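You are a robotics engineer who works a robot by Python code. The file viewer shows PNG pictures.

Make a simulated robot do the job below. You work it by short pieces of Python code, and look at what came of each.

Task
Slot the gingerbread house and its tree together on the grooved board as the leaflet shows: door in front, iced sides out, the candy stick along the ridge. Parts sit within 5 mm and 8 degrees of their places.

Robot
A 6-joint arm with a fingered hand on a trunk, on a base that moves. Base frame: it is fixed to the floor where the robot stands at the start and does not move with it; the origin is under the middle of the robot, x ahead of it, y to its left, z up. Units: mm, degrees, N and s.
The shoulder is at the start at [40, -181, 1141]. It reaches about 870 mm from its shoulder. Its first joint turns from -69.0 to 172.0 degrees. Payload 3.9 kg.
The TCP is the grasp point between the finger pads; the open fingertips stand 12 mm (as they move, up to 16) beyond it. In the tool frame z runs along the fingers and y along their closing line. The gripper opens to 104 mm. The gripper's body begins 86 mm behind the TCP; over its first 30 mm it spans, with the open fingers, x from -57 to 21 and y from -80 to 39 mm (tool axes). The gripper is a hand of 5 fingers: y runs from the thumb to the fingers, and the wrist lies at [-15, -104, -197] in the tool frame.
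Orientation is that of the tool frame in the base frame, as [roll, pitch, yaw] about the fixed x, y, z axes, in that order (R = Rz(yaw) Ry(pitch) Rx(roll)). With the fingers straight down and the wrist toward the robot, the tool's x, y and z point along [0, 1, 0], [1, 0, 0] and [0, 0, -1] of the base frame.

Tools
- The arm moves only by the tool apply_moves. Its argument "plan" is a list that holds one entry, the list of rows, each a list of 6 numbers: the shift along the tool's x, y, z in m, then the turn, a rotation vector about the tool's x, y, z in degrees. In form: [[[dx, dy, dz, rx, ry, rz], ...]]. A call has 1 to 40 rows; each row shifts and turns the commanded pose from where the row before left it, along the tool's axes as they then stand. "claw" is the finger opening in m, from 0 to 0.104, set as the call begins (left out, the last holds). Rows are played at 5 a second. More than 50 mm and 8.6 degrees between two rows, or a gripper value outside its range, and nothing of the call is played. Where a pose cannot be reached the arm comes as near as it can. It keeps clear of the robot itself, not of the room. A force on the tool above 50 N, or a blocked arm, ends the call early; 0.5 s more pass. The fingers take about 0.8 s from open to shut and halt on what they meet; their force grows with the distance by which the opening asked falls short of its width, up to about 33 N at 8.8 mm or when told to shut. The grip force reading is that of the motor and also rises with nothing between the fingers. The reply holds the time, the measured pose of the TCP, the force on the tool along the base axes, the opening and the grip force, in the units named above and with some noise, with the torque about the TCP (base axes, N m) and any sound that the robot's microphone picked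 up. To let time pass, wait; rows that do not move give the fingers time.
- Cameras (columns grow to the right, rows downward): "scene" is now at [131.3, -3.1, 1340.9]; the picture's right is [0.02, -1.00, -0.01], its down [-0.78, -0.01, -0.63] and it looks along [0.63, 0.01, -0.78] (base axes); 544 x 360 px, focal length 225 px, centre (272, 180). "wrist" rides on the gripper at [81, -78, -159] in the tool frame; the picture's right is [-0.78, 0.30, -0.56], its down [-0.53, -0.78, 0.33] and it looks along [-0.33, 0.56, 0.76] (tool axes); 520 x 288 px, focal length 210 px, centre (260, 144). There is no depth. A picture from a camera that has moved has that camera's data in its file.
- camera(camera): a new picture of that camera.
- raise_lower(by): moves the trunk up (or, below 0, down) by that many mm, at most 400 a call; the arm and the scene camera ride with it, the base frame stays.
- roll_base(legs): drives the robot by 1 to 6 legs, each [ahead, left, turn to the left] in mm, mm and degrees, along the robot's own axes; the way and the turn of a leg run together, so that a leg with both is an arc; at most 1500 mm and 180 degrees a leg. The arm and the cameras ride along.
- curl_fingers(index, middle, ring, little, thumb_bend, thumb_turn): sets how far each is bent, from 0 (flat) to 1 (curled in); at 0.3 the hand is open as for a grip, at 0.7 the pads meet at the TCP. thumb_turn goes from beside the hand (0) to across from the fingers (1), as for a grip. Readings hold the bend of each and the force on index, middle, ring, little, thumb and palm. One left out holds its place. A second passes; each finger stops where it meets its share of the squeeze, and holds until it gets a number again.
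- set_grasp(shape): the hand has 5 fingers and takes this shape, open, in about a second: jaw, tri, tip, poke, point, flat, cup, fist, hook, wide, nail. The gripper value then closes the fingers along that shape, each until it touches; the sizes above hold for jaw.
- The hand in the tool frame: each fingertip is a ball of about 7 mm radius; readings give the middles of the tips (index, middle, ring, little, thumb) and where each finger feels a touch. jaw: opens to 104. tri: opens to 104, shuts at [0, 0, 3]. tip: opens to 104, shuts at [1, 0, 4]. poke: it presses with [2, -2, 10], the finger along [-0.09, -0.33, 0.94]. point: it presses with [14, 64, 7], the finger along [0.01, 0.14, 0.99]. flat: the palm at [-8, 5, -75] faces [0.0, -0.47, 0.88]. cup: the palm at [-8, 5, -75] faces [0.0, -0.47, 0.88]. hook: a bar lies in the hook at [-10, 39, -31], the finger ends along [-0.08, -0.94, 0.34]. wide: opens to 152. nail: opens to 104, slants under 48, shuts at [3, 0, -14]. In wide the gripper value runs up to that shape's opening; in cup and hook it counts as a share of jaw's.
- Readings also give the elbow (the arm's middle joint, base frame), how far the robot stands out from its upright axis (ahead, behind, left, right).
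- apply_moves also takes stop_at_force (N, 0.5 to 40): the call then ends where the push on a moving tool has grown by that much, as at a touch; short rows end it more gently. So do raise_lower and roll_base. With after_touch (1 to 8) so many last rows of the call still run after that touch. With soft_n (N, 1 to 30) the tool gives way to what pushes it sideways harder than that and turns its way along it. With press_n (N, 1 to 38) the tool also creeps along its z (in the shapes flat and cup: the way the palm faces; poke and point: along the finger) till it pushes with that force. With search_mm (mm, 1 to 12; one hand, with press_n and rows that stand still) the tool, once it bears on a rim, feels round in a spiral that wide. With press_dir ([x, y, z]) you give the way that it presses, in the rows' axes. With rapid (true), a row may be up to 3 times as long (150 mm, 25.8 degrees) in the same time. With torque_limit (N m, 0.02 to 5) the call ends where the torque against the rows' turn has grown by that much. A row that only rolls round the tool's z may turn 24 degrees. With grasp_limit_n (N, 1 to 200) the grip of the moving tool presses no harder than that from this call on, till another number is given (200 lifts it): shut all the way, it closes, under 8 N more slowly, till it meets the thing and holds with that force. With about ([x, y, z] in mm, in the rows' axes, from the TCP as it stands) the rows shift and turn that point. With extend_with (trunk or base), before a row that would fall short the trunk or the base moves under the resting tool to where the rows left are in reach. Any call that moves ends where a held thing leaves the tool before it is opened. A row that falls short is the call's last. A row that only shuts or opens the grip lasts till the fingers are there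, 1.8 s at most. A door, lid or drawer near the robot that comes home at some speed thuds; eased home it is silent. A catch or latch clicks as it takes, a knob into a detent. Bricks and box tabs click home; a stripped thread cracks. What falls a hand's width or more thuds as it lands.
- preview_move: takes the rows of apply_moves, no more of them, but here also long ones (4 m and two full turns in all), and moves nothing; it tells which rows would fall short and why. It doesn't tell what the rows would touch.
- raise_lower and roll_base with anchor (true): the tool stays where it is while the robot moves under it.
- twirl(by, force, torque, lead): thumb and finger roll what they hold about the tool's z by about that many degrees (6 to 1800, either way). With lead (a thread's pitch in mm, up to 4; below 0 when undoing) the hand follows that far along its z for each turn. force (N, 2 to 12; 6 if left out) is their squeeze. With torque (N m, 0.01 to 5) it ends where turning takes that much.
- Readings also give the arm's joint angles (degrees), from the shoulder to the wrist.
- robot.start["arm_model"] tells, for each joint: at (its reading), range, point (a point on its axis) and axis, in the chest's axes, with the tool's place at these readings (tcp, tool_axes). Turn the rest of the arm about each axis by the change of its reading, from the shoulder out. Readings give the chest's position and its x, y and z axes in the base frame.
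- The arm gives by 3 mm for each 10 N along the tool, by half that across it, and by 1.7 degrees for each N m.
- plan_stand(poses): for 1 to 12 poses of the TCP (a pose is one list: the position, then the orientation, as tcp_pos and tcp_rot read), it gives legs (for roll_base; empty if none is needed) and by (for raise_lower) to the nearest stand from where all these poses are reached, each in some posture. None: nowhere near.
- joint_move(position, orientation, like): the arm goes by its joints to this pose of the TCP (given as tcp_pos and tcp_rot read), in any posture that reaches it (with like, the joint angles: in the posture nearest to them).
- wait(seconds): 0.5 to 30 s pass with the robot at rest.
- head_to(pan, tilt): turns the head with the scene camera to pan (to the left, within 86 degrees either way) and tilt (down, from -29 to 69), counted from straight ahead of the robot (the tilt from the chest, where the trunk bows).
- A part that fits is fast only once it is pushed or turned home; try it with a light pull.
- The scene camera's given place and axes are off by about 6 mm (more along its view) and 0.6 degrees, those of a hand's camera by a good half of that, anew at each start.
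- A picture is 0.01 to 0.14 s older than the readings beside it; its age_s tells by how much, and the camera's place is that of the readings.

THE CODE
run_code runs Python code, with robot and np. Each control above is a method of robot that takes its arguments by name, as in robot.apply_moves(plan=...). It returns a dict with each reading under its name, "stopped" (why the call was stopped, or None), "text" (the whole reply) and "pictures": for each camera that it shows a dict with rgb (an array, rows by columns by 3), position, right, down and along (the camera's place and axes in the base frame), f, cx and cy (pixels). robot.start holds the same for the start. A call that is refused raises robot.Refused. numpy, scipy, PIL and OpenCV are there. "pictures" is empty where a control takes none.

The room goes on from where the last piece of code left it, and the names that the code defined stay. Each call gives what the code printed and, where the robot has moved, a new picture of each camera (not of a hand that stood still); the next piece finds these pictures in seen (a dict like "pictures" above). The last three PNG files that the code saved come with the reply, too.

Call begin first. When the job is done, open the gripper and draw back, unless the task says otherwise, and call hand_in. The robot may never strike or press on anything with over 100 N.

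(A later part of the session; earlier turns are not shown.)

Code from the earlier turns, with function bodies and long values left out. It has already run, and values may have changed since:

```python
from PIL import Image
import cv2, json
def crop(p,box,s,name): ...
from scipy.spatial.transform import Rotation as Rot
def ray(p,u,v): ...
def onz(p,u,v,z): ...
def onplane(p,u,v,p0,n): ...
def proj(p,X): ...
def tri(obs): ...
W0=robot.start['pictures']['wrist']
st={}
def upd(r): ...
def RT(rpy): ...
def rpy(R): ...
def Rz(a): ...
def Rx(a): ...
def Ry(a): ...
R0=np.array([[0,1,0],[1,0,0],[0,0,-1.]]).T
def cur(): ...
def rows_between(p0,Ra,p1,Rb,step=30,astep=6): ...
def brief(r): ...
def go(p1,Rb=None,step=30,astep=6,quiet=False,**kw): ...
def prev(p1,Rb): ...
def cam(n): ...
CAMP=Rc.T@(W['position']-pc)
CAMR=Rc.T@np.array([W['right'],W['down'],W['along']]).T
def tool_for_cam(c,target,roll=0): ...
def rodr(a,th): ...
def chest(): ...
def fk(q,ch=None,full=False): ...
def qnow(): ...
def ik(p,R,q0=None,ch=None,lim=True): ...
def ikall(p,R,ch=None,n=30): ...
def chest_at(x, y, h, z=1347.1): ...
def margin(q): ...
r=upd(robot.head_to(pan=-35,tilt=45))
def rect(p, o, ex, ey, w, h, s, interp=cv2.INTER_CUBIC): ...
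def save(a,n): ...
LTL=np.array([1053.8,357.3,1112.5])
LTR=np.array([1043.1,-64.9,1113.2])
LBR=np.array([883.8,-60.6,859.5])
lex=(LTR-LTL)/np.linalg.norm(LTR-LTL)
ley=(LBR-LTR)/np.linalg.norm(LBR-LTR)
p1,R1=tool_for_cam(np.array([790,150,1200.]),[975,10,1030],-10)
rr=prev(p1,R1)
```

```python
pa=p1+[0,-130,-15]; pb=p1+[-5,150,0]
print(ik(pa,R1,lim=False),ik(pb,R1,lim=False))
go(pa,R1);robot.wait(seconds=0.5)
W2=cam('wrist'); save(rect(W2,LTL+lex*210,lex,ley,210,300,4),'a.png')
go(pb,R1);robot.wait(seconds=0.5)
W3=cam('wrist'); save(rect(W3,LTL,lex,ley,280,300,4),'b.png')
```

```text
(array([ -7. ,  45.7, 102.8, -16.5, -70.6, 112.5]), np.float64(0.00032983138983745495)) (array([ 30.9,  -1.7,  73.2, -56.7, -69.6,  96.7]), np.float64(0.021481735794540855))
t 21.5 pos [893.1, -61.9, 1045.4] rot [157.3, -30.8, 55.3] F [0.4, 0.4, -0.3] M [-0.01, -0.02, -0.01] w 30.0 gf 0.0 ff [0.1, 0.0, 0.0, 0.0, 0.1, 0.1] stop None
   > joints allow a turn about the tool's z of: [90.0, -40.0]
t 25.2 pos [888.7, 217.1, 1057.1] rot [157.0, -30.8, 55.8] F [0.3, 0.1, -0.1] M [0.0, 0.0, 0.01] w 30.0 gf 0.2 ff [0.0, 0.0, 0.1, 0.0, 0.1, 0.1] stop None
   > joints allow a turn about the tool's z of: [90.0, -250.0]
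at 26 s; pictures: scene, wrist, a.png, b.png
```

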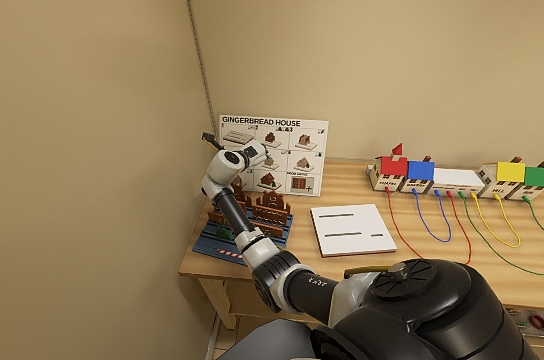

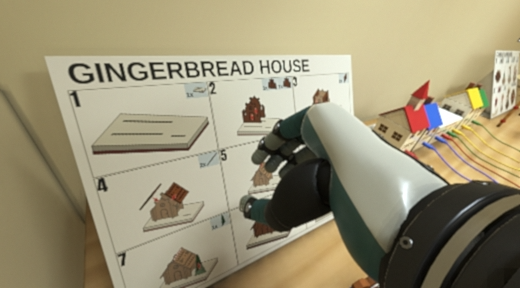

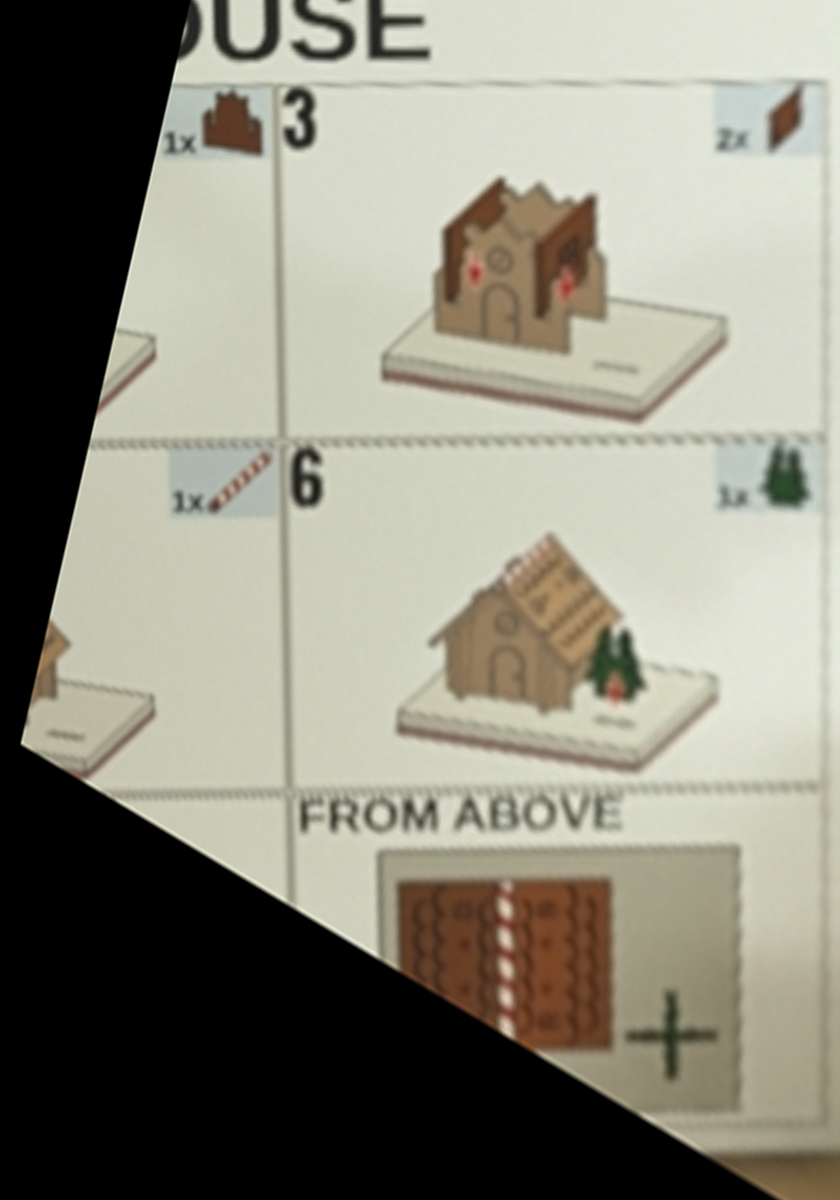

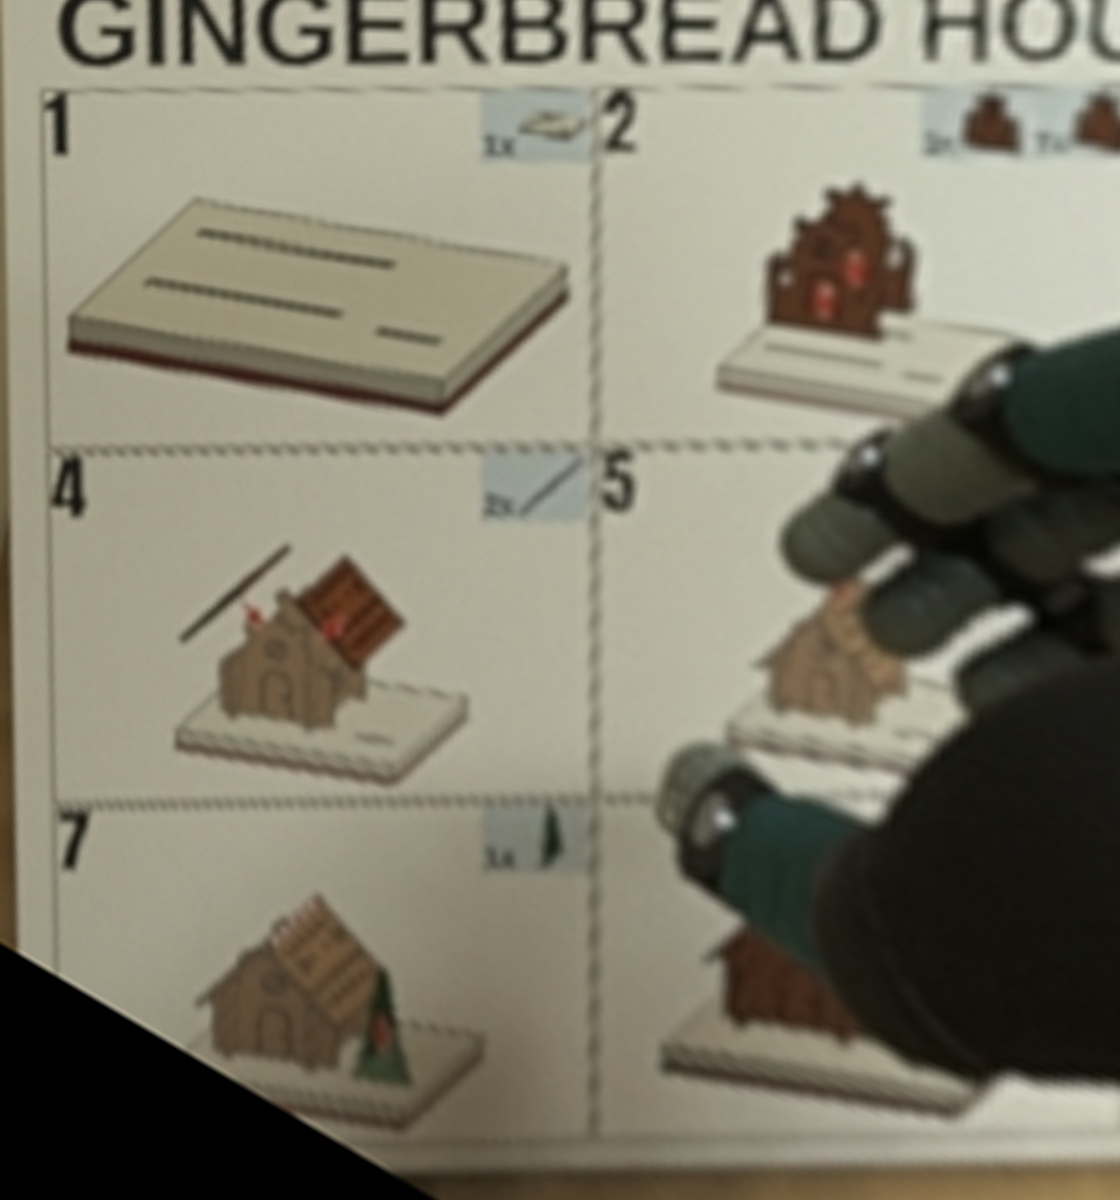

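```python
V={}
def snap(name,wait=0.6):
    r=upd(robot.wait(seconds=wait))
    p=cam('wrist'); p['tcp']=cur(); V[name]=p; return p
def big(p,name,s=2.5,box=None):
    im=Image.fromarray(p['rgb'])
    if box: im=im.crop(box)
    im.resize((int(im.width*s),int(im.height*s)),Image.BICUBIC).save(name)
def camgo(c,t,roll=0,**kw):
    p1,R1=tool_for_cam(np.array(c,float),t,roll)
    q,e=ik(p1,R1,lim=False)
    print('target',p1,rpy(R1),q,round(e,1),round(margin(q)))
    return p1,R1
go([800,150,1100],Rz(-10)@Ry(-10)@R0)
for p,R in [([780,200,1040],Rz(0)@R0),([700,100,1040],Rz(10)@R0),([620,200,1020],Rz(10)@Ry(-10)@R0),([860,150,1060],Rz(20)@Ry(10)@R0)]:
    q,e=ik(np.array(p,float),R,lim=False);print(q,e,margin(q))
go([780,200,1040],R0);big(snap('r1'),'a.png',3.5,(0,0,300,288))
go([700,100,1040],Rz(10)@R0);big(snap('r2'),'b.png',3.5,(0,0,300,288))
```

```text
t 27.7 pos [799.9, 150.5, 1102.4] rot [169.8, -0.1, 80.3] F [0.5, -1.0, 0.1] M [0.01, 0.0, 0.01] w 30.0 gf 0.1 ff [0.0, 0.0, 0.0, 0.0, 0.1, 0.1] stop None
   > joints allow a turn about the tool's z of: [50.0, -130.0]
[ 27.2  -0.7  98.  -23.7 -94.9  31.9] 0.0006821601979134816 20.08086037445021
[   6.3   12.3  128.7   -6.7 -103.1   29. ] 0.0006676128141518919 11.91980032956289
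[ -1.1 -34.9 123.9 -46.9 -69.8   9. ] 0.005634616607753263 -11.904805843372216
[ 38.2  19.4  85.2  10.  -97.7  15.4] 0.035729208293283084 17.277270161865204
t 28.8 pos [780.0, 199.5, 1037.9] rot [-179.9, -0.2, 89.6] F [-0.6, -0.1, -0.4] M [-0.01, 0.01, 0.01] w 30.0 gf 0.1 ff [0.0, 0.0, 0.1, 0.0, 0.0, 0.0] stop None
   > joints allow a turn about the tool's z of: [60.0, -120.0]
t 31.1 pos [699.0, 97.3, 1041.8] rot [179.9, 0.1, 99.8] F [0.5, -0.4, -0.8] M [0.01, 0.01, -0.01] w 30.0 gf 0.0 ff [0.0, 0.1, 0.0, 0.0, 0.0, 0.1] stop None
   > joints allow a turn about the tool's z of: [50.0, -130.0]
at 32 s; pictures: scene, wrist, a.png, b.png
```

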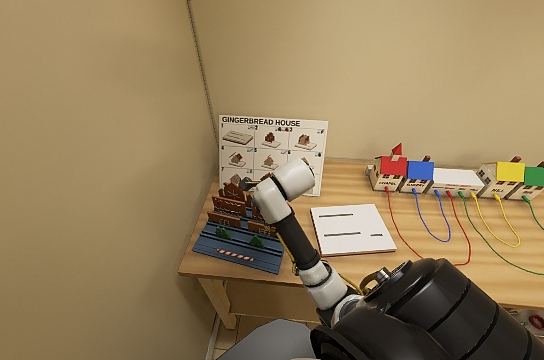

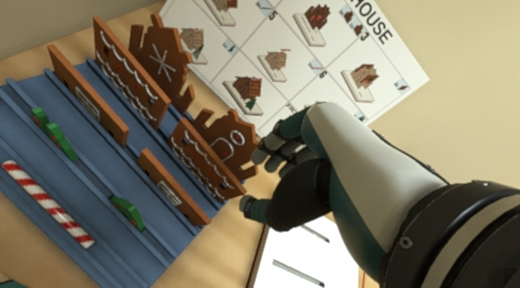

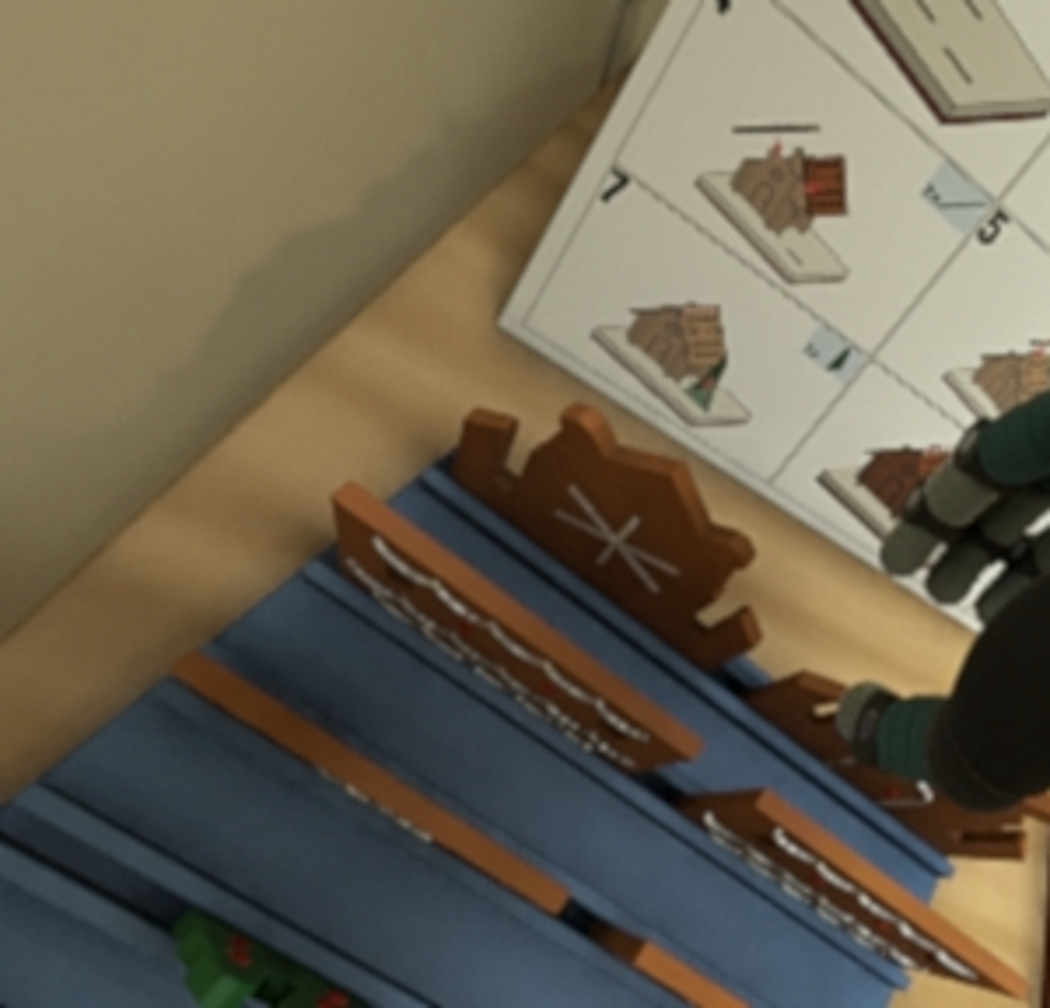

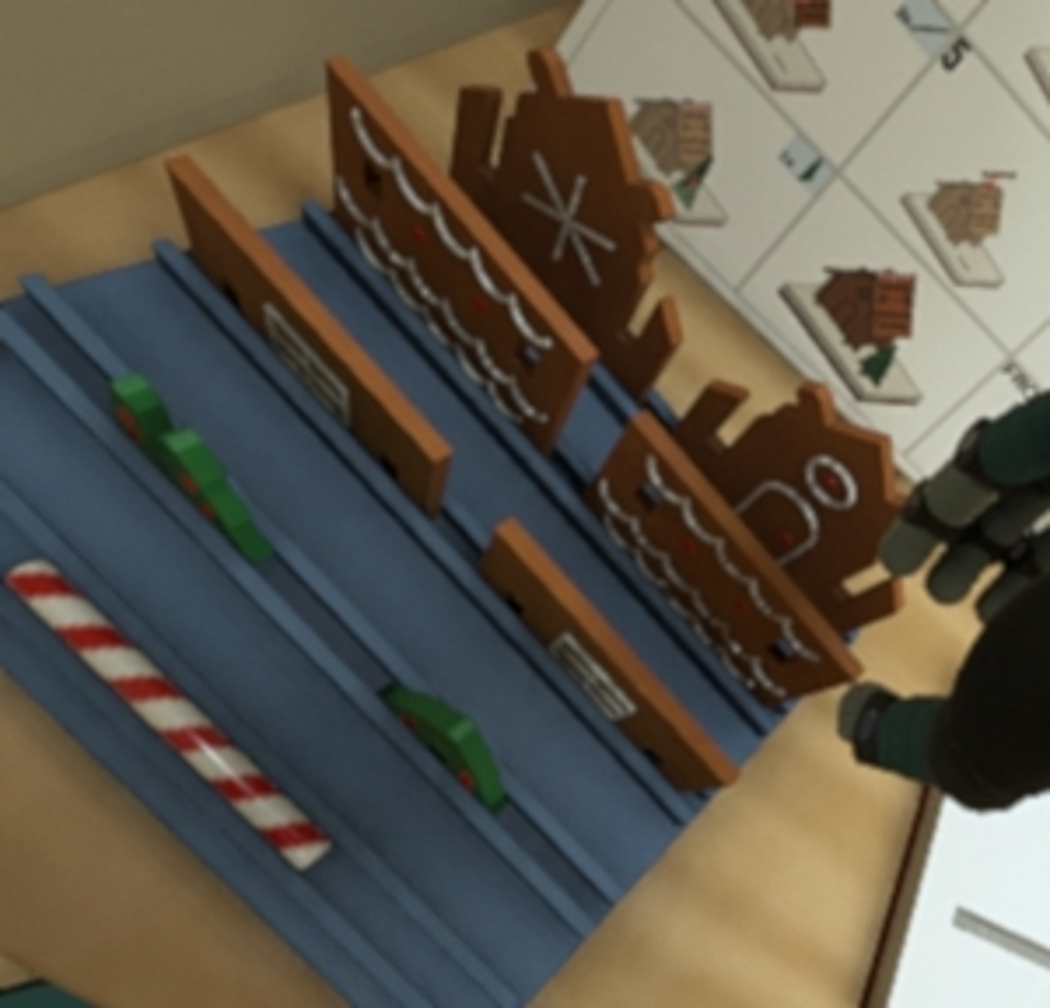

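```python
for c,t,roll in [((580,100,1120),(740,20,930),-25),((590,220,1130),(760,110,950),-25),((600,60,1090),(760,-30,940),-25),((620,180,1150),(760,90,980),-25)]:
    pp,RR=camgo(c,t,roll)
pp,RR=camgo((590,100,1130),(750,30,960),-25)
rr=prev(pp,RR)
```

```text
target [669.6  41.  958.8] [169.9 -20.5  70.5] [-22.9   9.6 127.6 -28.2 -69.9  76.9] 0.0 16
target [684.2 143.9 978.9] [164.6 -19.8  66. ] [ -5.5 -16.1 113.5 -54.4 -66.3  69.8] 0.0 7
target [704.1 -13.1 944.1] [162.1 -19.4  70.4] [-29.2  23.4 120.5 -32.8 -63.4  95.4] 0.0 24
target [705.4 110.  991. ] [168.7 -20.3  64.8] [ -4.2  -4.9 118.8 -40.5 -76.3  68.5] 0.0 18
target [688.9  42.9 973.6] [167.3 -20.1  74.4] [-21.5  14.1 127.6 -25.8 -69.6  76.2] 0.0 16
every row is in reach
fingertips at the last pose, as now bent (base frame): [[713.0, 44.0, 976.0], [708.0, 28.0, 971.0], [703.0, 13.0, 968.0], [698.0, -5.0, 974.0], [670.0, 54.0, 965.0]]
at 32 s; pictures: scene, wrist
```

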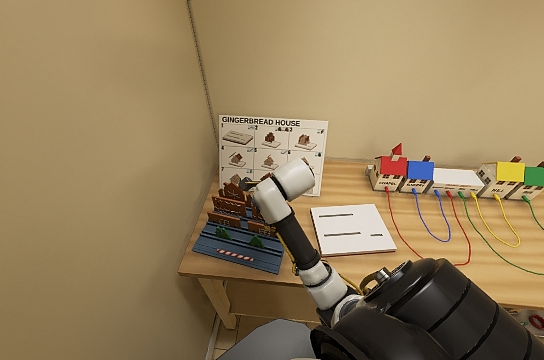

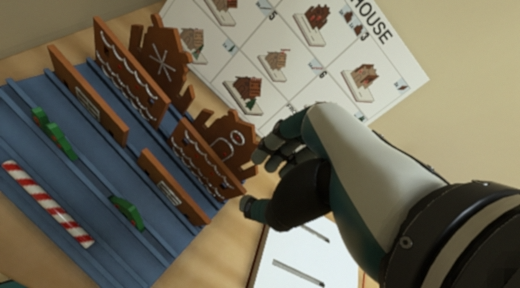

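```python
def T(*obs,s=3.5):
    X,res=tri([(V[n],u/s,v/s) for n,u,v in obs]); return X,np.round(np.abs(res).max(),1)
print('roofL top-left-front',T(('r1',333,497),('r2',326,64)))
print('roofL top-right-front',T(('r1',685,762),('r2',583,366)))
print('roofL top-right-back',T(('r1',703,745),('r2',598,355)))
print('roofR top-left-front',T(('r1',755,803),('r2',632,423)))
print('roofR top-right-front',T(('r1',1015,996),('r2',848,682)))
print('wallL top-left-front',T(('r1',172,668),('r2',166,163)))
print('wallL top-right-front',T(('r1',556,916),('r2',436,466)))
print('wallR top-left-front',T(('r1',634,955),('r2',496,529)))
print('star apex',T(('r1',672,476),('r2',612,103)))
print('star centre',T(('r1',617,540),('r2',567,218)))
```

```text
roofL top-left-front (array([766.1, 337.2, 961. ]), np.float64(0.2))
roofL top-right-front (array([744.5, 217. , 959.5]), np.float64(1.0))
roofL top-right-back (array([749.9, 215.6, 963.4]), np.float64(0.4))
roofR top-left-front (array([741.2, 191.5, 959.7]), np.float64(0.1))
roofR top-right-front (array([719.1,  72.6, 959.8]), np.float64(0.4))
wallL top-left-front (array([716.9, 343.7, 934.6]), np.float64(0.1))
wallL top-right-front (array([695.4, 226.1, 934.2]), np.float64(0.2))
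wallR top-left-front (array([692.4, 199. , 931.9]), np.float64(0.2))
star apex (array([ 804.8,  267.8, 1000.3]), np.float64(0.8))
star centre (array([803.3, 268.6, 938.7]), np.float64(0.1))
at 32 s; pictures: none, as the robot has not moved
```

```python
pp,RR=camgo((560,100,1110),(730,0,950),-25)
go(pp+[0,0,40],RR,quiet=True);go(pp,RR);big(snap('r3'),'a.png',3.5,(0,0,300,288))
pp,RR=camgo((565,215,1135),(740,110,980),-25)
go(pp,RR);big(snap('r4'),'b.png',3.5,(0,0,300,288))
```

```text
target [663.1  24.6 964.5] [161.8 -19.3  69.4] [-26.1   5.  126.1 -41.8 -64.6  81. ] 0.0 18
t 35.2 pos [661.1, 25.2, 965.8] rot [161.7, -19.1, 69.2] F [-0.1, -0.5, 0.3] M [-0.02, 0.0, 0.01] w 30.0 gf 0.1 ff [0.0, 0.0, 0.0, 0.0, 0.2, 0.1] stop None
   > joints allow a turn about the tool's z of: [0.0, -60.0]
target [671.4 136.4 993.7] [159.9 -19.   69.5] [ -8.8 -19.3 116.3 -59.1 -60.8  67.5] 0.0 4
t 36.6 pos [662.4, 37.2, 967.8] rot [161.7, -19.1, 69.2] F [-0.2, 0.3, -0.8] M [0.01, 0.04, 0.0] w 30.0 gf 0.0 ff [0.1, 0.1, 0.1, 0.0, 0.0, 0.0] stop None
   > out of reach, approached as far as the arm can: row 1 (row 1: the arm would meet the robot's body; short by 18.0 mm and 0.0 degrees)
   > joints allow a turn about the tool's z of: [0.0, -70.0]
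at 37 s; pictures: scene, wrist, a.png, b.png
```

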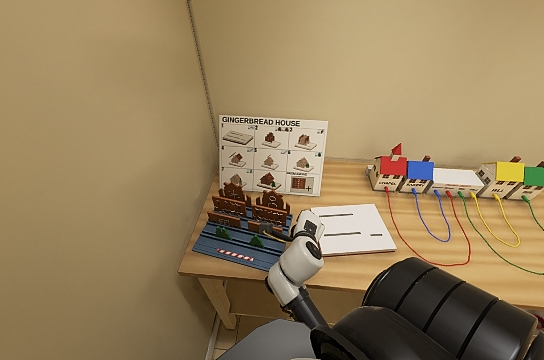

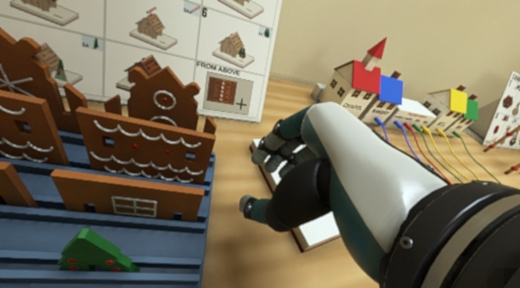

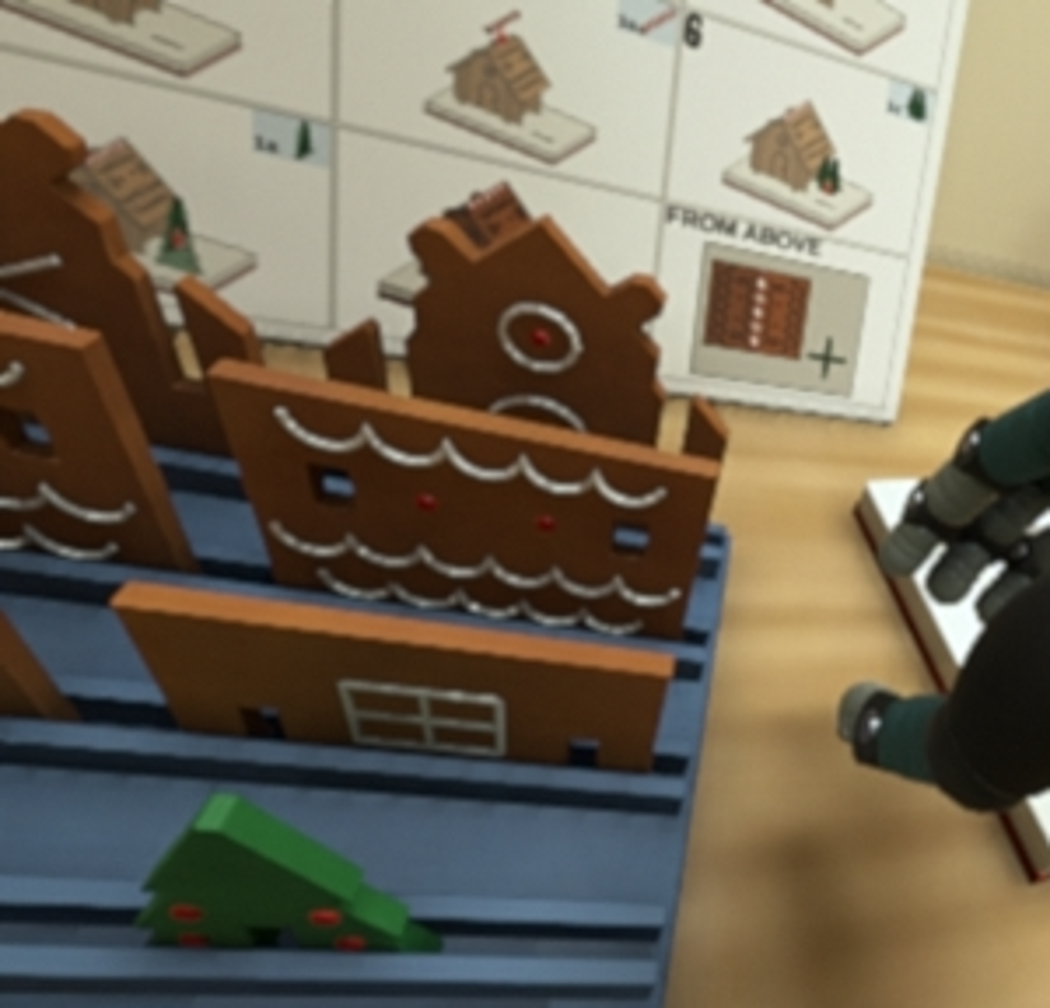

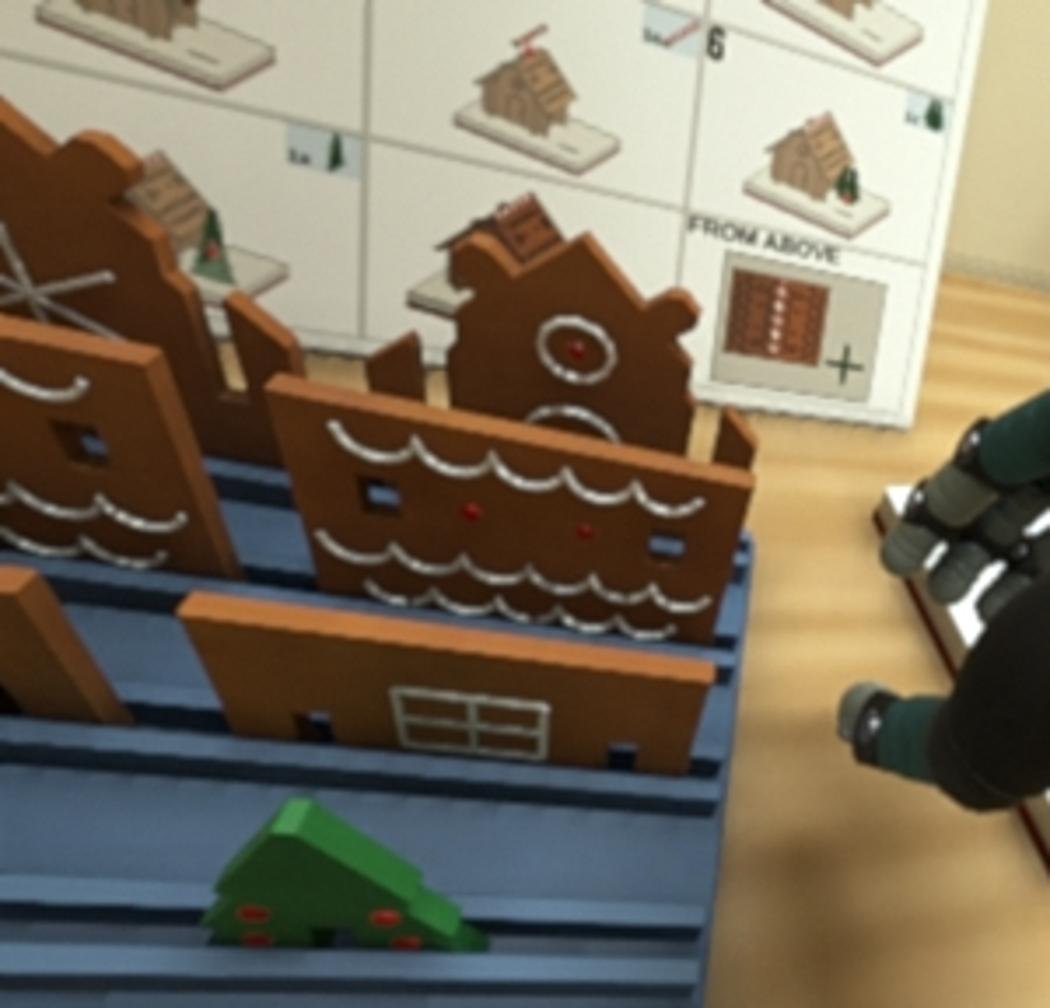

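```python
from PIL import ImageDraw
RY=-10.07
rn=Rz(RY)@[1,0,0];re=Rz(RY)@[0,1,0];ez=np.array([0,0,1.])
def RK(a,b,z): return rn*a+re*b+ez*z
def toRK(X): return np.array([X@rn,X@re,X[2]])
def grid(img,x0,dx,y0,dy,s,stepmm=10,lab=20):
    # x coordinate = x0+dx*u/s
    im=Image.fromarray(img).convert('RGB');d=ImageDraw.Draw(im,'RGBA')
    w,h=im.size
    xs=sorted([x0,x0+dx*w/s]);ys=sorted([y0,y0+dy*h/s])
    for x in np.arange(np.ceil(xs[0]/stepmm)*stepmm,xs[1],stepmm):
        u=(x-x0)/dx*s;d.line([u,0,u,h],fill=(0,255,255,50))
        if x%lab==0:d.text((u+2,2),'%d'%x,fill=(255,255,0,255))
    for y in np.arange(np.ceil(ys[0]/stepmm)*stepmm,ys[1],stepmm):
        v=(y-y0)/dy*s;d.line([0,v,w,v],fill=(0,255,255,50))
        if y%lab==0:d.text((2,v+1),'%d'%y,fill=(255,255,0,255))
    return np.array(im)
def rackface(p,a,b1,b0,z1,z0,s=4):
    return grid(rect(p,RK(a,b1,z1),-re,-ez,b1-b0,z1-z0,s),b1,-1,z1,-1,s)
save(np.vstack([rackface(V['r2'],745.5,490,170,1015,865),rackface(V['r3'],745.5,490,170,1015,865)]),'a.png')
save(np.vstack([rackface(V['r2'],695.5,490,170,975,855),rackface(V['r4'],695.5,490,170,975,855)]),'b.png')
save(np.vstack([rackface(V['r4'],645.5,490,170,950,855),rackface(V['r4'],595.5,490,170,950,855),rackface(V['r1'],745.5,490,170,1015,865)]),'c.png')
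```

```text
at 37 s; pictures: a.png, b.png, c.png
```

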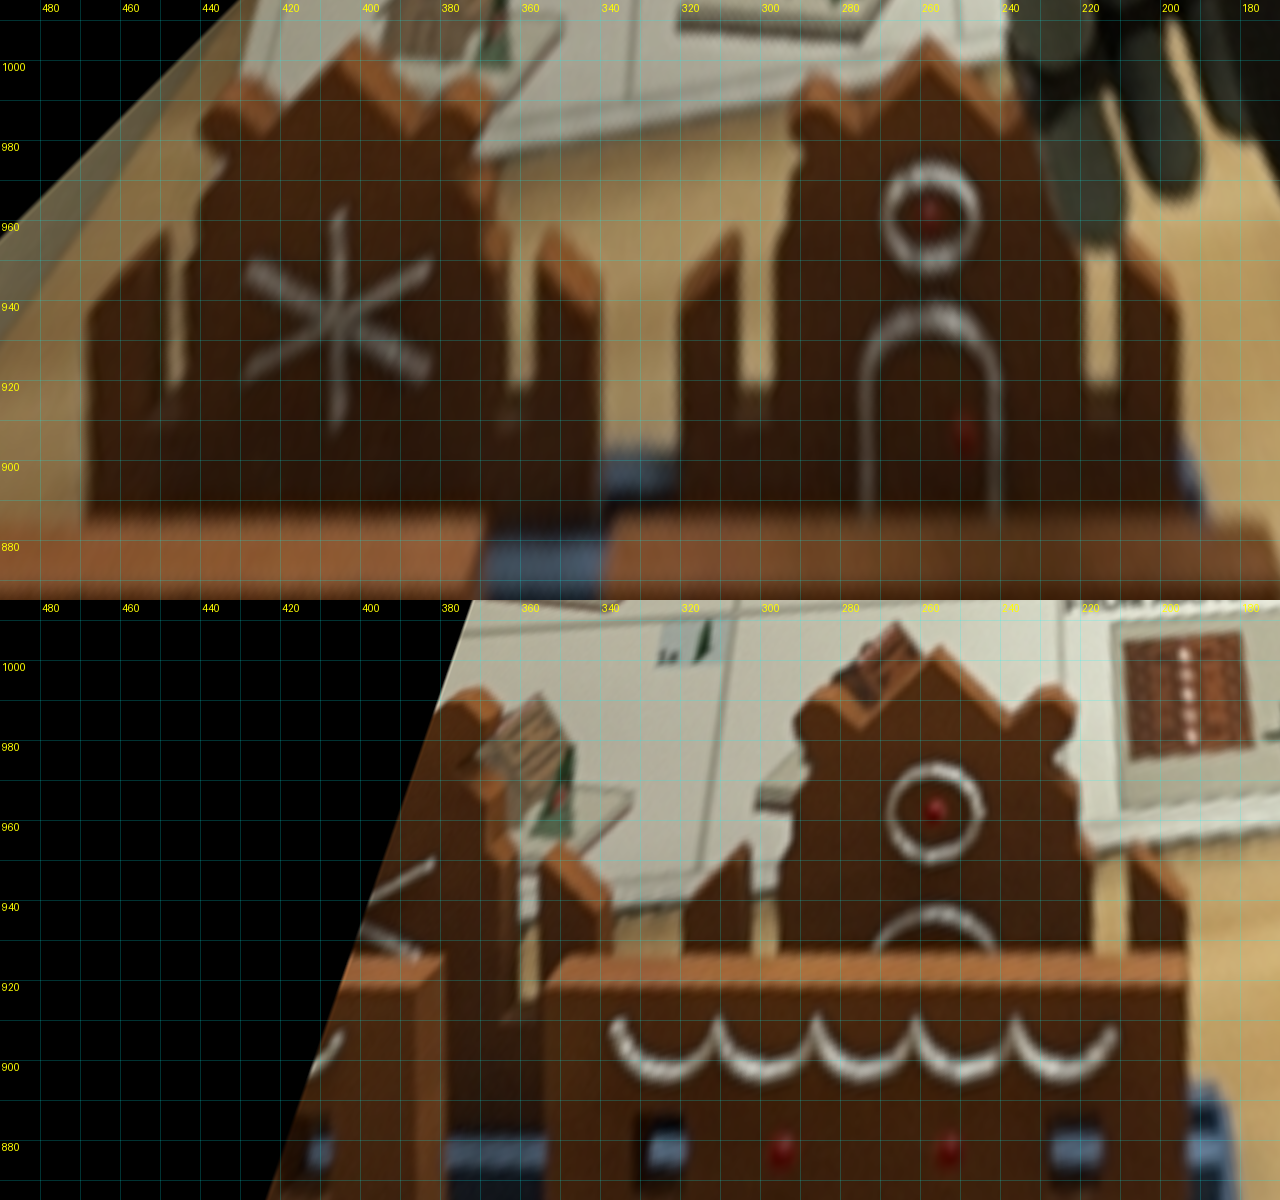

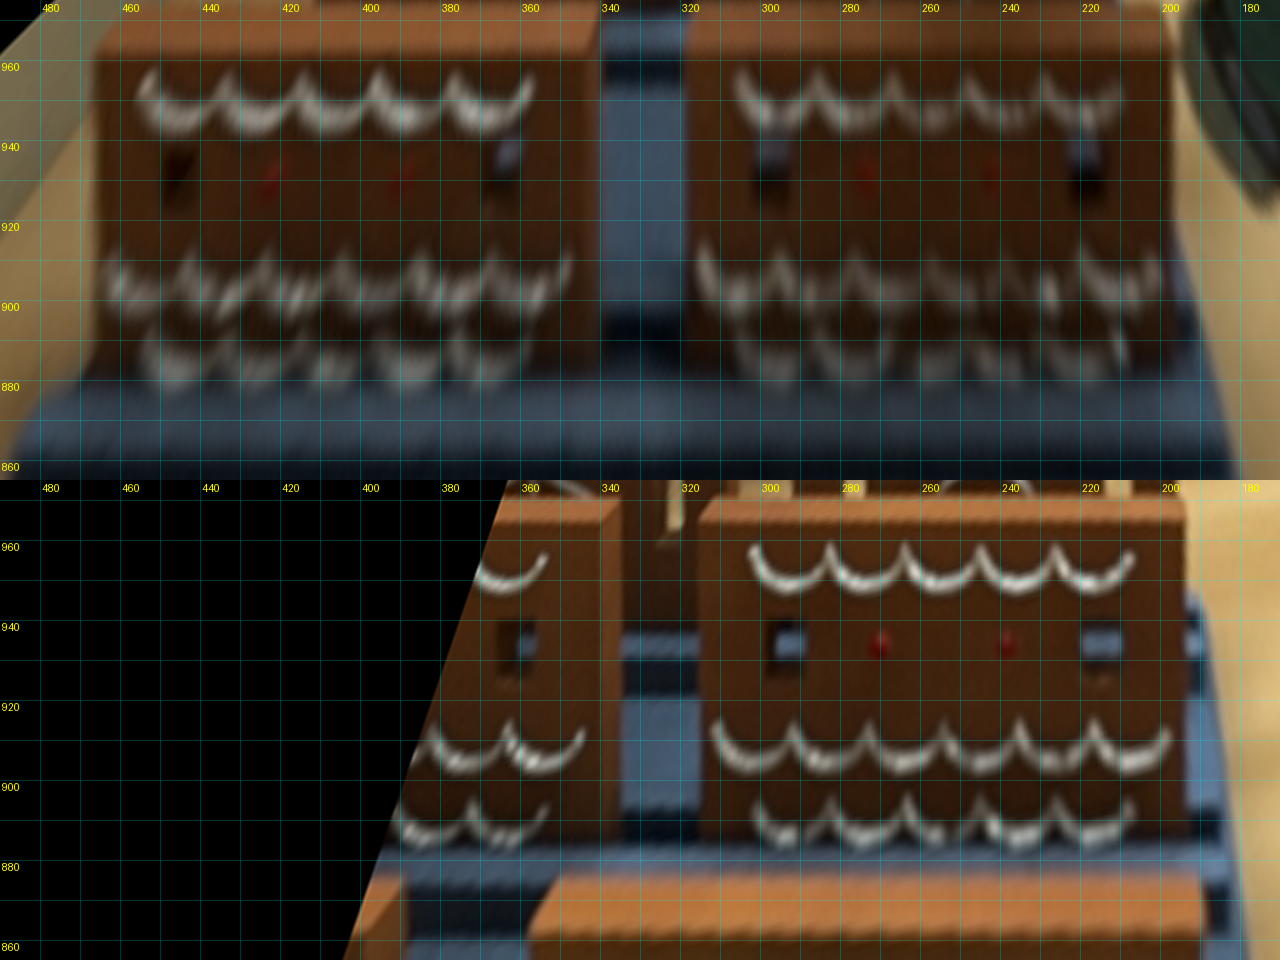

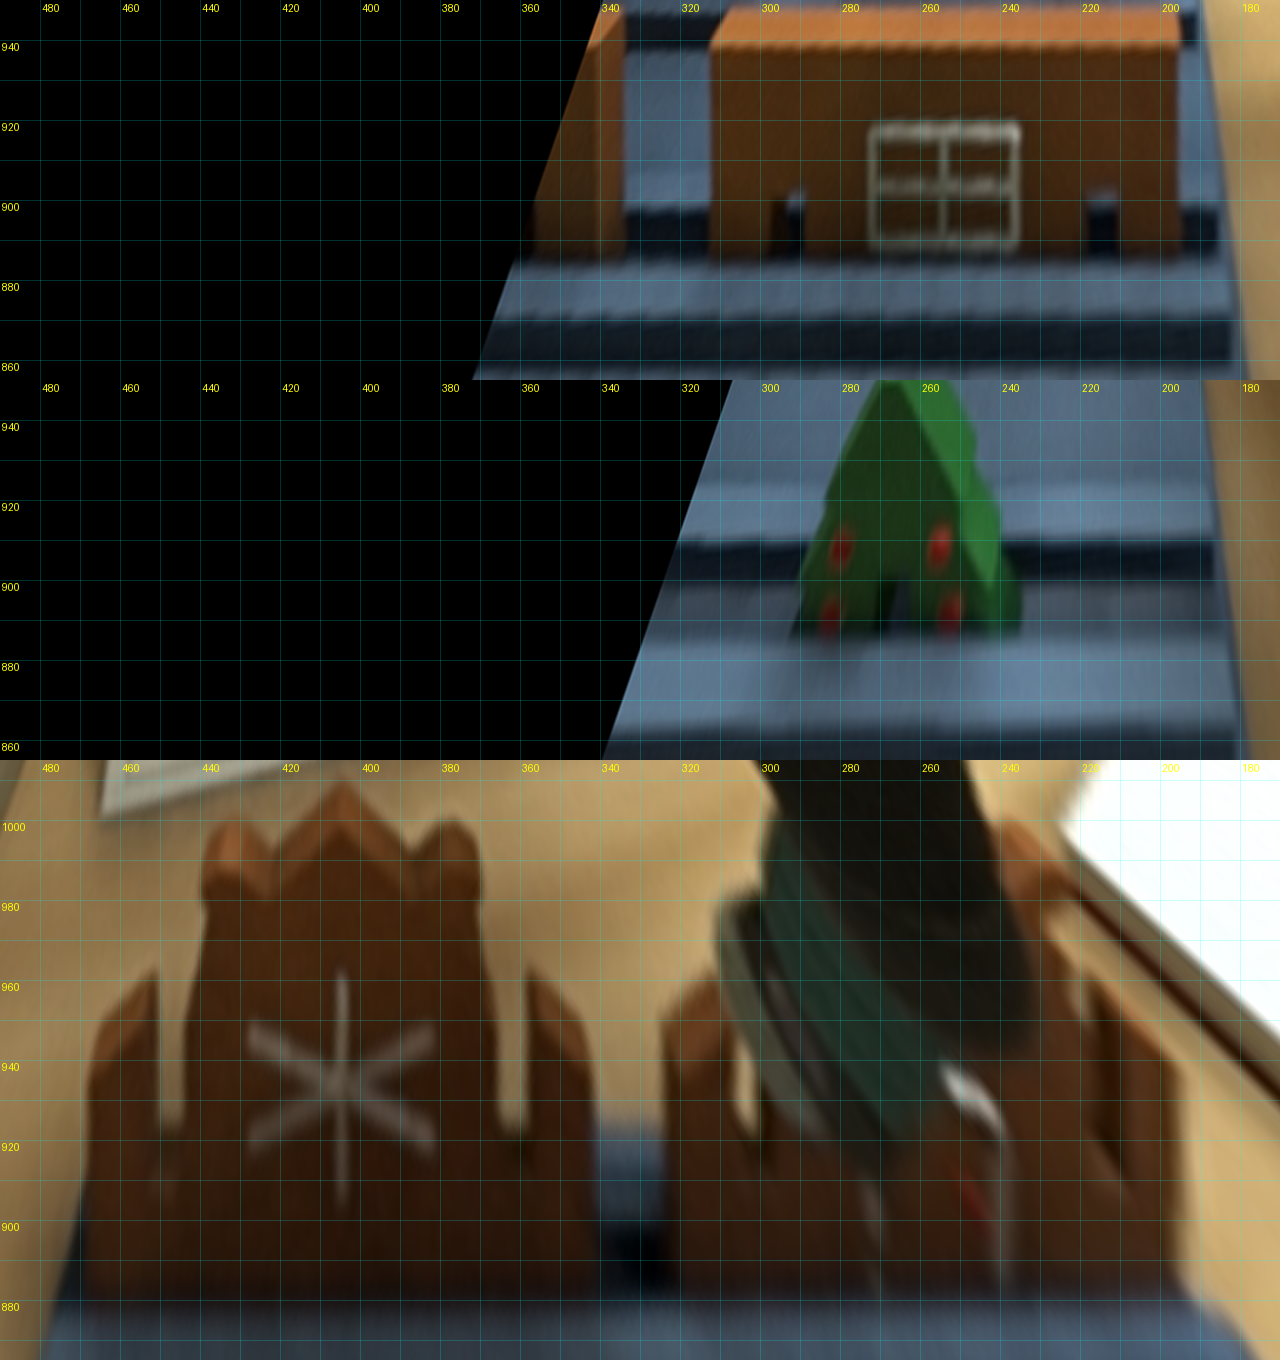

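```python
np.set_printoptions(precision=2,suppress=True,linewidth=160)
go([680,-20,1040],Rz(0)@Ry(-8)@R0)
for i in range(5):
    r=upd(robot.wait(seconds=0.5)); w=robot.camera(camera='wrist'); p=w['pictures']['wrist']
    C=np.array([p['right'],p['down'],p['along']]).T
    print(r['tcp_pos'],r['tcp_rot'],p['position'],rpy(C@CAMR.T),r['joint angles'],r['robot x, y, heading'],r['chest position'])
print(w.keys(),w['text'])
for p,R in [([760,-250,1000],Rz(10)@R0),([800,-200,1000],Rz(55)@R0),([720,-260,1000],Rz(-35)@R0),([700,-230,980],Rz(0)@Ry(-20)@R0)]:
    q,e=ik(np.array(p,float),R,lim=False);print(q,e,margin(q))
```

```text
t 39.2 pos [678.5, -12.0, 1030.2] rot [170.1, -2.7, 86.5] F [-0.1, 0.1, -0.3] M [0.02, -0.01, 0.04] w 30.0 gf 0.1 ff [0.1, 0.0, 0.1, 0.1, 0.1, 0.0] stop None
   > out of reach, approached as far as the arm can: row 6 (row 6: joint 3 at its end (1 is at the shoulder); short by 15.0 mm and 5.0 degrees)
   > joints allow a turn about the tool's z of: [0.0, 0.0]
[679.0, -12.2, 1030.0] [170.1, -2.7, 86.7] [ 578.8   68.  1177.6] [170.07  -2.63  86.65] [-36.9, 60.2, 0.0, 142.5, -3.2, -84.3, 92.1] [187.6, 82.1, 40.2] [169.8, 55.3, 1348.7]
[679.0, -12.2, 1030.0] [170.1, -2.7, 86.7] [ 578.8   68.  1177.6] [170.06  -2.64  86.65] [-36.9, 60.2, 0.0, 142.5, -3.2, -84.3, 92.1] [187.6, 82.1, 40.2] [169.9, 55.2, 1348.7]
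[679.0, -12.2, 1030.0] [170.1, -2.6, 86.6] [ 578.8   68.  1177.6] [170.07  -2.64  86.65] [-36.9, 60.2, 0.0, 142.5, -3.2, -84.3, 92.1] [187.6, 82.1, 40.2] [169.8, 55.2, 1348.7]
[679.0, -12.2, 1030.0] [170.0, -2.6, 86.7] [ 578.8   68.  1177.6] [170.06  -2.63  86.65] [-36.9, 60.2, 0.0, 142.5, -3.2, -84.3, 92.1] [187.6, 82.1, 40.2] [169.8, 55.2, 1348.7]
[679.0, -12.2, 1030.0] [170.0, -2.6, 86.7] [ 578.8   68.  1177.6] [170.06  -2.63  86.65] [-36.9, 60.2, 0.0, 142.5, -3.2, -84.3, 92.1] [187.6, 82.1, 40.2] [169.8, 55.2, 1348.7]
dict_keys(['stopped', 'text', 'taken', 'pictures']) taken
[-36.71  89.03 125.05  71.9  -47.84  46.56] 324.05401608572373 18.94690712743686
[-44.91 102.63  67.64 169.52 -37.75 -80.06] 61.932583745201434 -5.522341792624161
[ -47.77   76.5   135.66   41.35 -109.28  132.61] 202.6406318303743 5.718849550532639
[-92.97  94.14 115.4  -51.44 -78.73 170.33] 153.07101400256764 -26.974859668250588
at 42 s; pictures: scene, wrist
```

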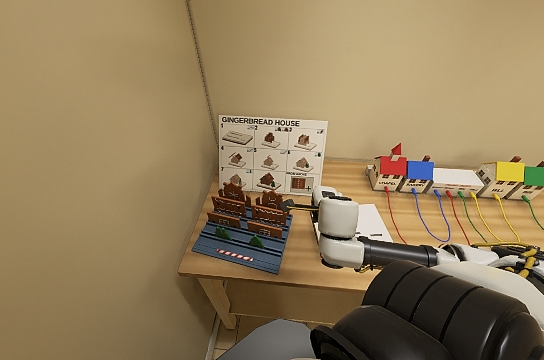

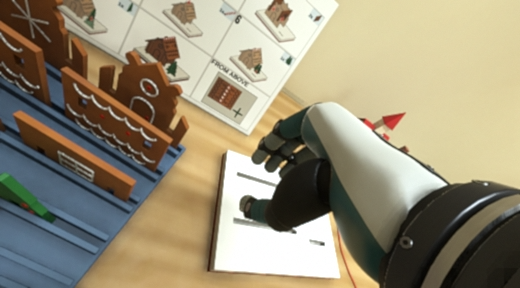

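```python
def pathcheck(p1,Rb,n=12,q0=None,start=None,ch=None):
    p0,Ra=cur() if start is None else start
    q=qnow() if q0 is None else q0
    rv=Rot.from_matrix(Ra.T@Rb).as_rotvec();m=999
    for i in range(1,n+1):
        s=i/n
        q,e=ik(p0+(np.array(p1)-p0)*s,Ra@Rot.from_rotvec(rv*s).as_matrix(),q,ch,lim=False)
        m=min(m,margin(q) if e<1 else -99)
    return round(m,1),q
def sgo(p1,Rb=None,**kw):
    p0,Ra=cur()
    if Rb is None: Rb=Ra
    rows=rows_between(p0,Ra,np.array(p1,float),Rb,45,8)
    r=robot.preview_move(plan=[rows[:40]])
    if 'every row is in reach' not in r['text']:
        print('NOT MOVED',p1,rpy(Rb),pathcheck(p1,Rb),r['text']); raise RuntimeError('reach')
    return go(p1,Rb,**kw)
def heading(h):
    d=h-st['robot x, y, heading'][2]
    r=upd(robot.roll_base(legs=[[0,0,float(d)]]));brief(r);print(r['robot x, y, heading']);return r
sgo([760,60,1060],Rz(5)@Ry(-10)@R0)
sgo([800,130,1060],Rz(25)@Ry(-5)@R0)
heading(0)
upd(robot.head_to(pan=-10,tilt=50))
for p,R in [([760,-250,1000],Rz(10)@R0),([800,-200,1000],Rz(55)@R0),([720,-260,1000],Rz(-35)@R0),([720,-260,980],Rz(0)@Ry(-20)@R0),([800,-200,980],Rz(20)@Ry(15)@R0),([720,-230,1000],Rz(-80)@R0)]:
    print(pathcheck(p,R))
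```

```text
t 43.7 pos [759.0, 64.1, 1060.3] rot [170.0, -0.1, 95.0] F [-0.3, 0.0, 0.7] M [0.01, -0.04, -0.02] w 30.0 gf 0.0 ff [0.0, 0.1, 0.0, 0.1, 0.0, 0.0] stop None
   > joints allow a turn about the tool's z of: [60.0, -30.0]
t 45.8 pos [800.9, 126.8, 1060.1] rot [174.8, 0.0, 114.9] F [0.1, 1.0, -0.3] M [0.02, 0.0, -0.03] w 30.0 gf 0.0 ff [0.0, 0.0, 0.0, 0.0, 0.0, 0.1] stop None
   > joints allow a turn about the tool's z of: [80.0, -100.0]
t 47.9 pos [686.3, -278.2, 1060.0] rot [174.7, -0.2, 74.8] F [0.4, 0.4, -0.1] M [0.05, 0.01, -0.04] w 30.0 gf 0.0 ff [0.0, 0.0, 0.0, 0.0, 0.1, 0.0] stop None
[193.9, 78.5, 0.1]
(np.float64(27.2), array([ 28.41,  19.31,  89.25,  25.4 , -81.22,  -9.16]))
(np.float64(24.7), array([ 48.05,  16.04,  60.21,  43.81, -90.32, -57.61]))
(np.float64(25.7), array([ 22.89,   9.34,  95.85, -10.97, -87.52,  31.18]))
(np.float64(29.3), array([  4.64,  24.05, 105.84,  18.27, -52.48,   8.11]))
(np.float64(24.3), array([ 47.4 ,   7.77,  59.15,  14.32, -86.56, -23.07]))
(np.float64(14.4), array([  32.76,   -2.75,   77.36,  -39.61, -100.59,   70.46]))
at 49 s; pictures: scene, wrist
```

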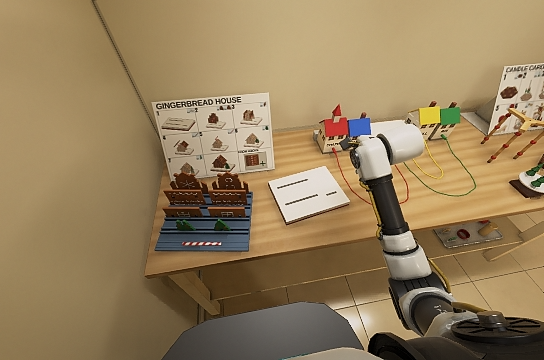

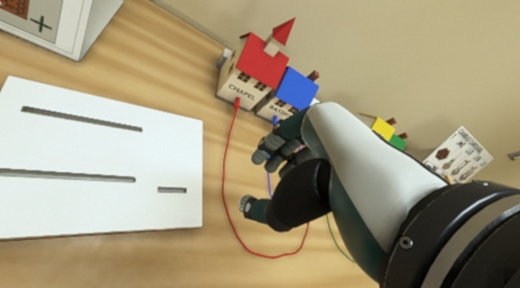

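```python
def pose_view(R,X,uv,dist):
    d=CAMR@np.array([(uv[0]-260)/210.1,(uv[1]-144)/210.1,1]);d/=np.linalg.norm(d)
    c=np.array(X,float)-R@d*dist
    return c-R@CAMP
BC=[725,-160,875]
views=[(Rz(10)@R0,(135,130),300),(Rz(55)@R0,(135,130),300),(Rz(-35)@R0,(135,130),300),(Rz(-75)@R0,(135,130),300),(Rz(0)@Ry(-25)@R0,(135,150),290),(Rz(25)@Ry(15)@R0,(135,150),290)]
for i,(R,uv,dist) in enumerate(views):
    p=pose_view(R,BC,uv,dist); print(p,pathcheck(p,R))
```

```text
[ 713.45 -286.61  992.44] (np.float64(27.6), array([ 18.92,  29.48,  97.79,  34.62, -78.84,  -5.25]))
[ 806.36 -257.69  992.44] (np.float64(27.9), array([ 56.02,  20.42,  42.69,  45.96, -86.56, -67.94]))
[ 627.31 -241.36  992.44] (np.float64(21.9), array([  7.47,   8.98, 116.3 , -11.98, -93.09,  32.35]))
[ 597.87 -159.53  992.44] (np.float64(4.6), array([ 11.85, -18.37, 105.84, -55.12, -99.94,  58.06]))
[ 665.46 -268.66  975.79] (np.float64(26.7), array([-10.56,  31.83, 113.82,  14.32, -39.68,  19.55]))
[ 788.3  -250.37  990.48] (np.float64(24.1), array([ 47.98,  13.99,  59.25,  21.39, -89.05, -30.69]))
at 49 s; pictures: none, as the robot has not moved
```

```python
ims=[]
for i in [0,1,5,4,2,3]:
    R,uv,dist=views[i]
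    p=pose_view(R,BC,uv,dist)
    try: sgo(p,R,quiet=True)
    except RuntimeError: continue
    w=snap('b%d'%i,0.8); ims.append(cv2.resize(w['rgb'][:,:300],None,fx=2,fy=2,interpolation=cv2.INTER_CUBIC))
while len(ims)<6: ims.append(ims[0]*0)
save(np.vstack([np.hstack(ims[:3]),np.hstack(ims[3:])]),'a.png')
```

```text
NOT MOVED [ 597.87 -159.53  992.44] [180.   0.  15.] (np.float64(4.7), array([ 11.99, -18.26, 105.62, -54.97, -99.97,  58.18])) would fall short: row 3, 4, 5 (row 3: the arm would meet the robot's body; short by 3.0 mm and 2.0 degrees; no clear posture reaches the last pose from here; it does with the base 0.0 mm ahead and 100.0 to the left; it does with the tool turned by [4.0, -15.0, 0.0] degrees about the base axes; with extend_with the robot looks for a place from which the rows are in reach)
fingertips at the last pose, as now bent (base frame): [[610.0, -179.0, 988.0], [594.0, -183.0, 989.0], [578.0, -187.0, 992.0], [563.0, -194.0, 1004.0], [593.0, -137.0, 989.0]]
at 64 s; pictures: scene, wrist, a.png
```

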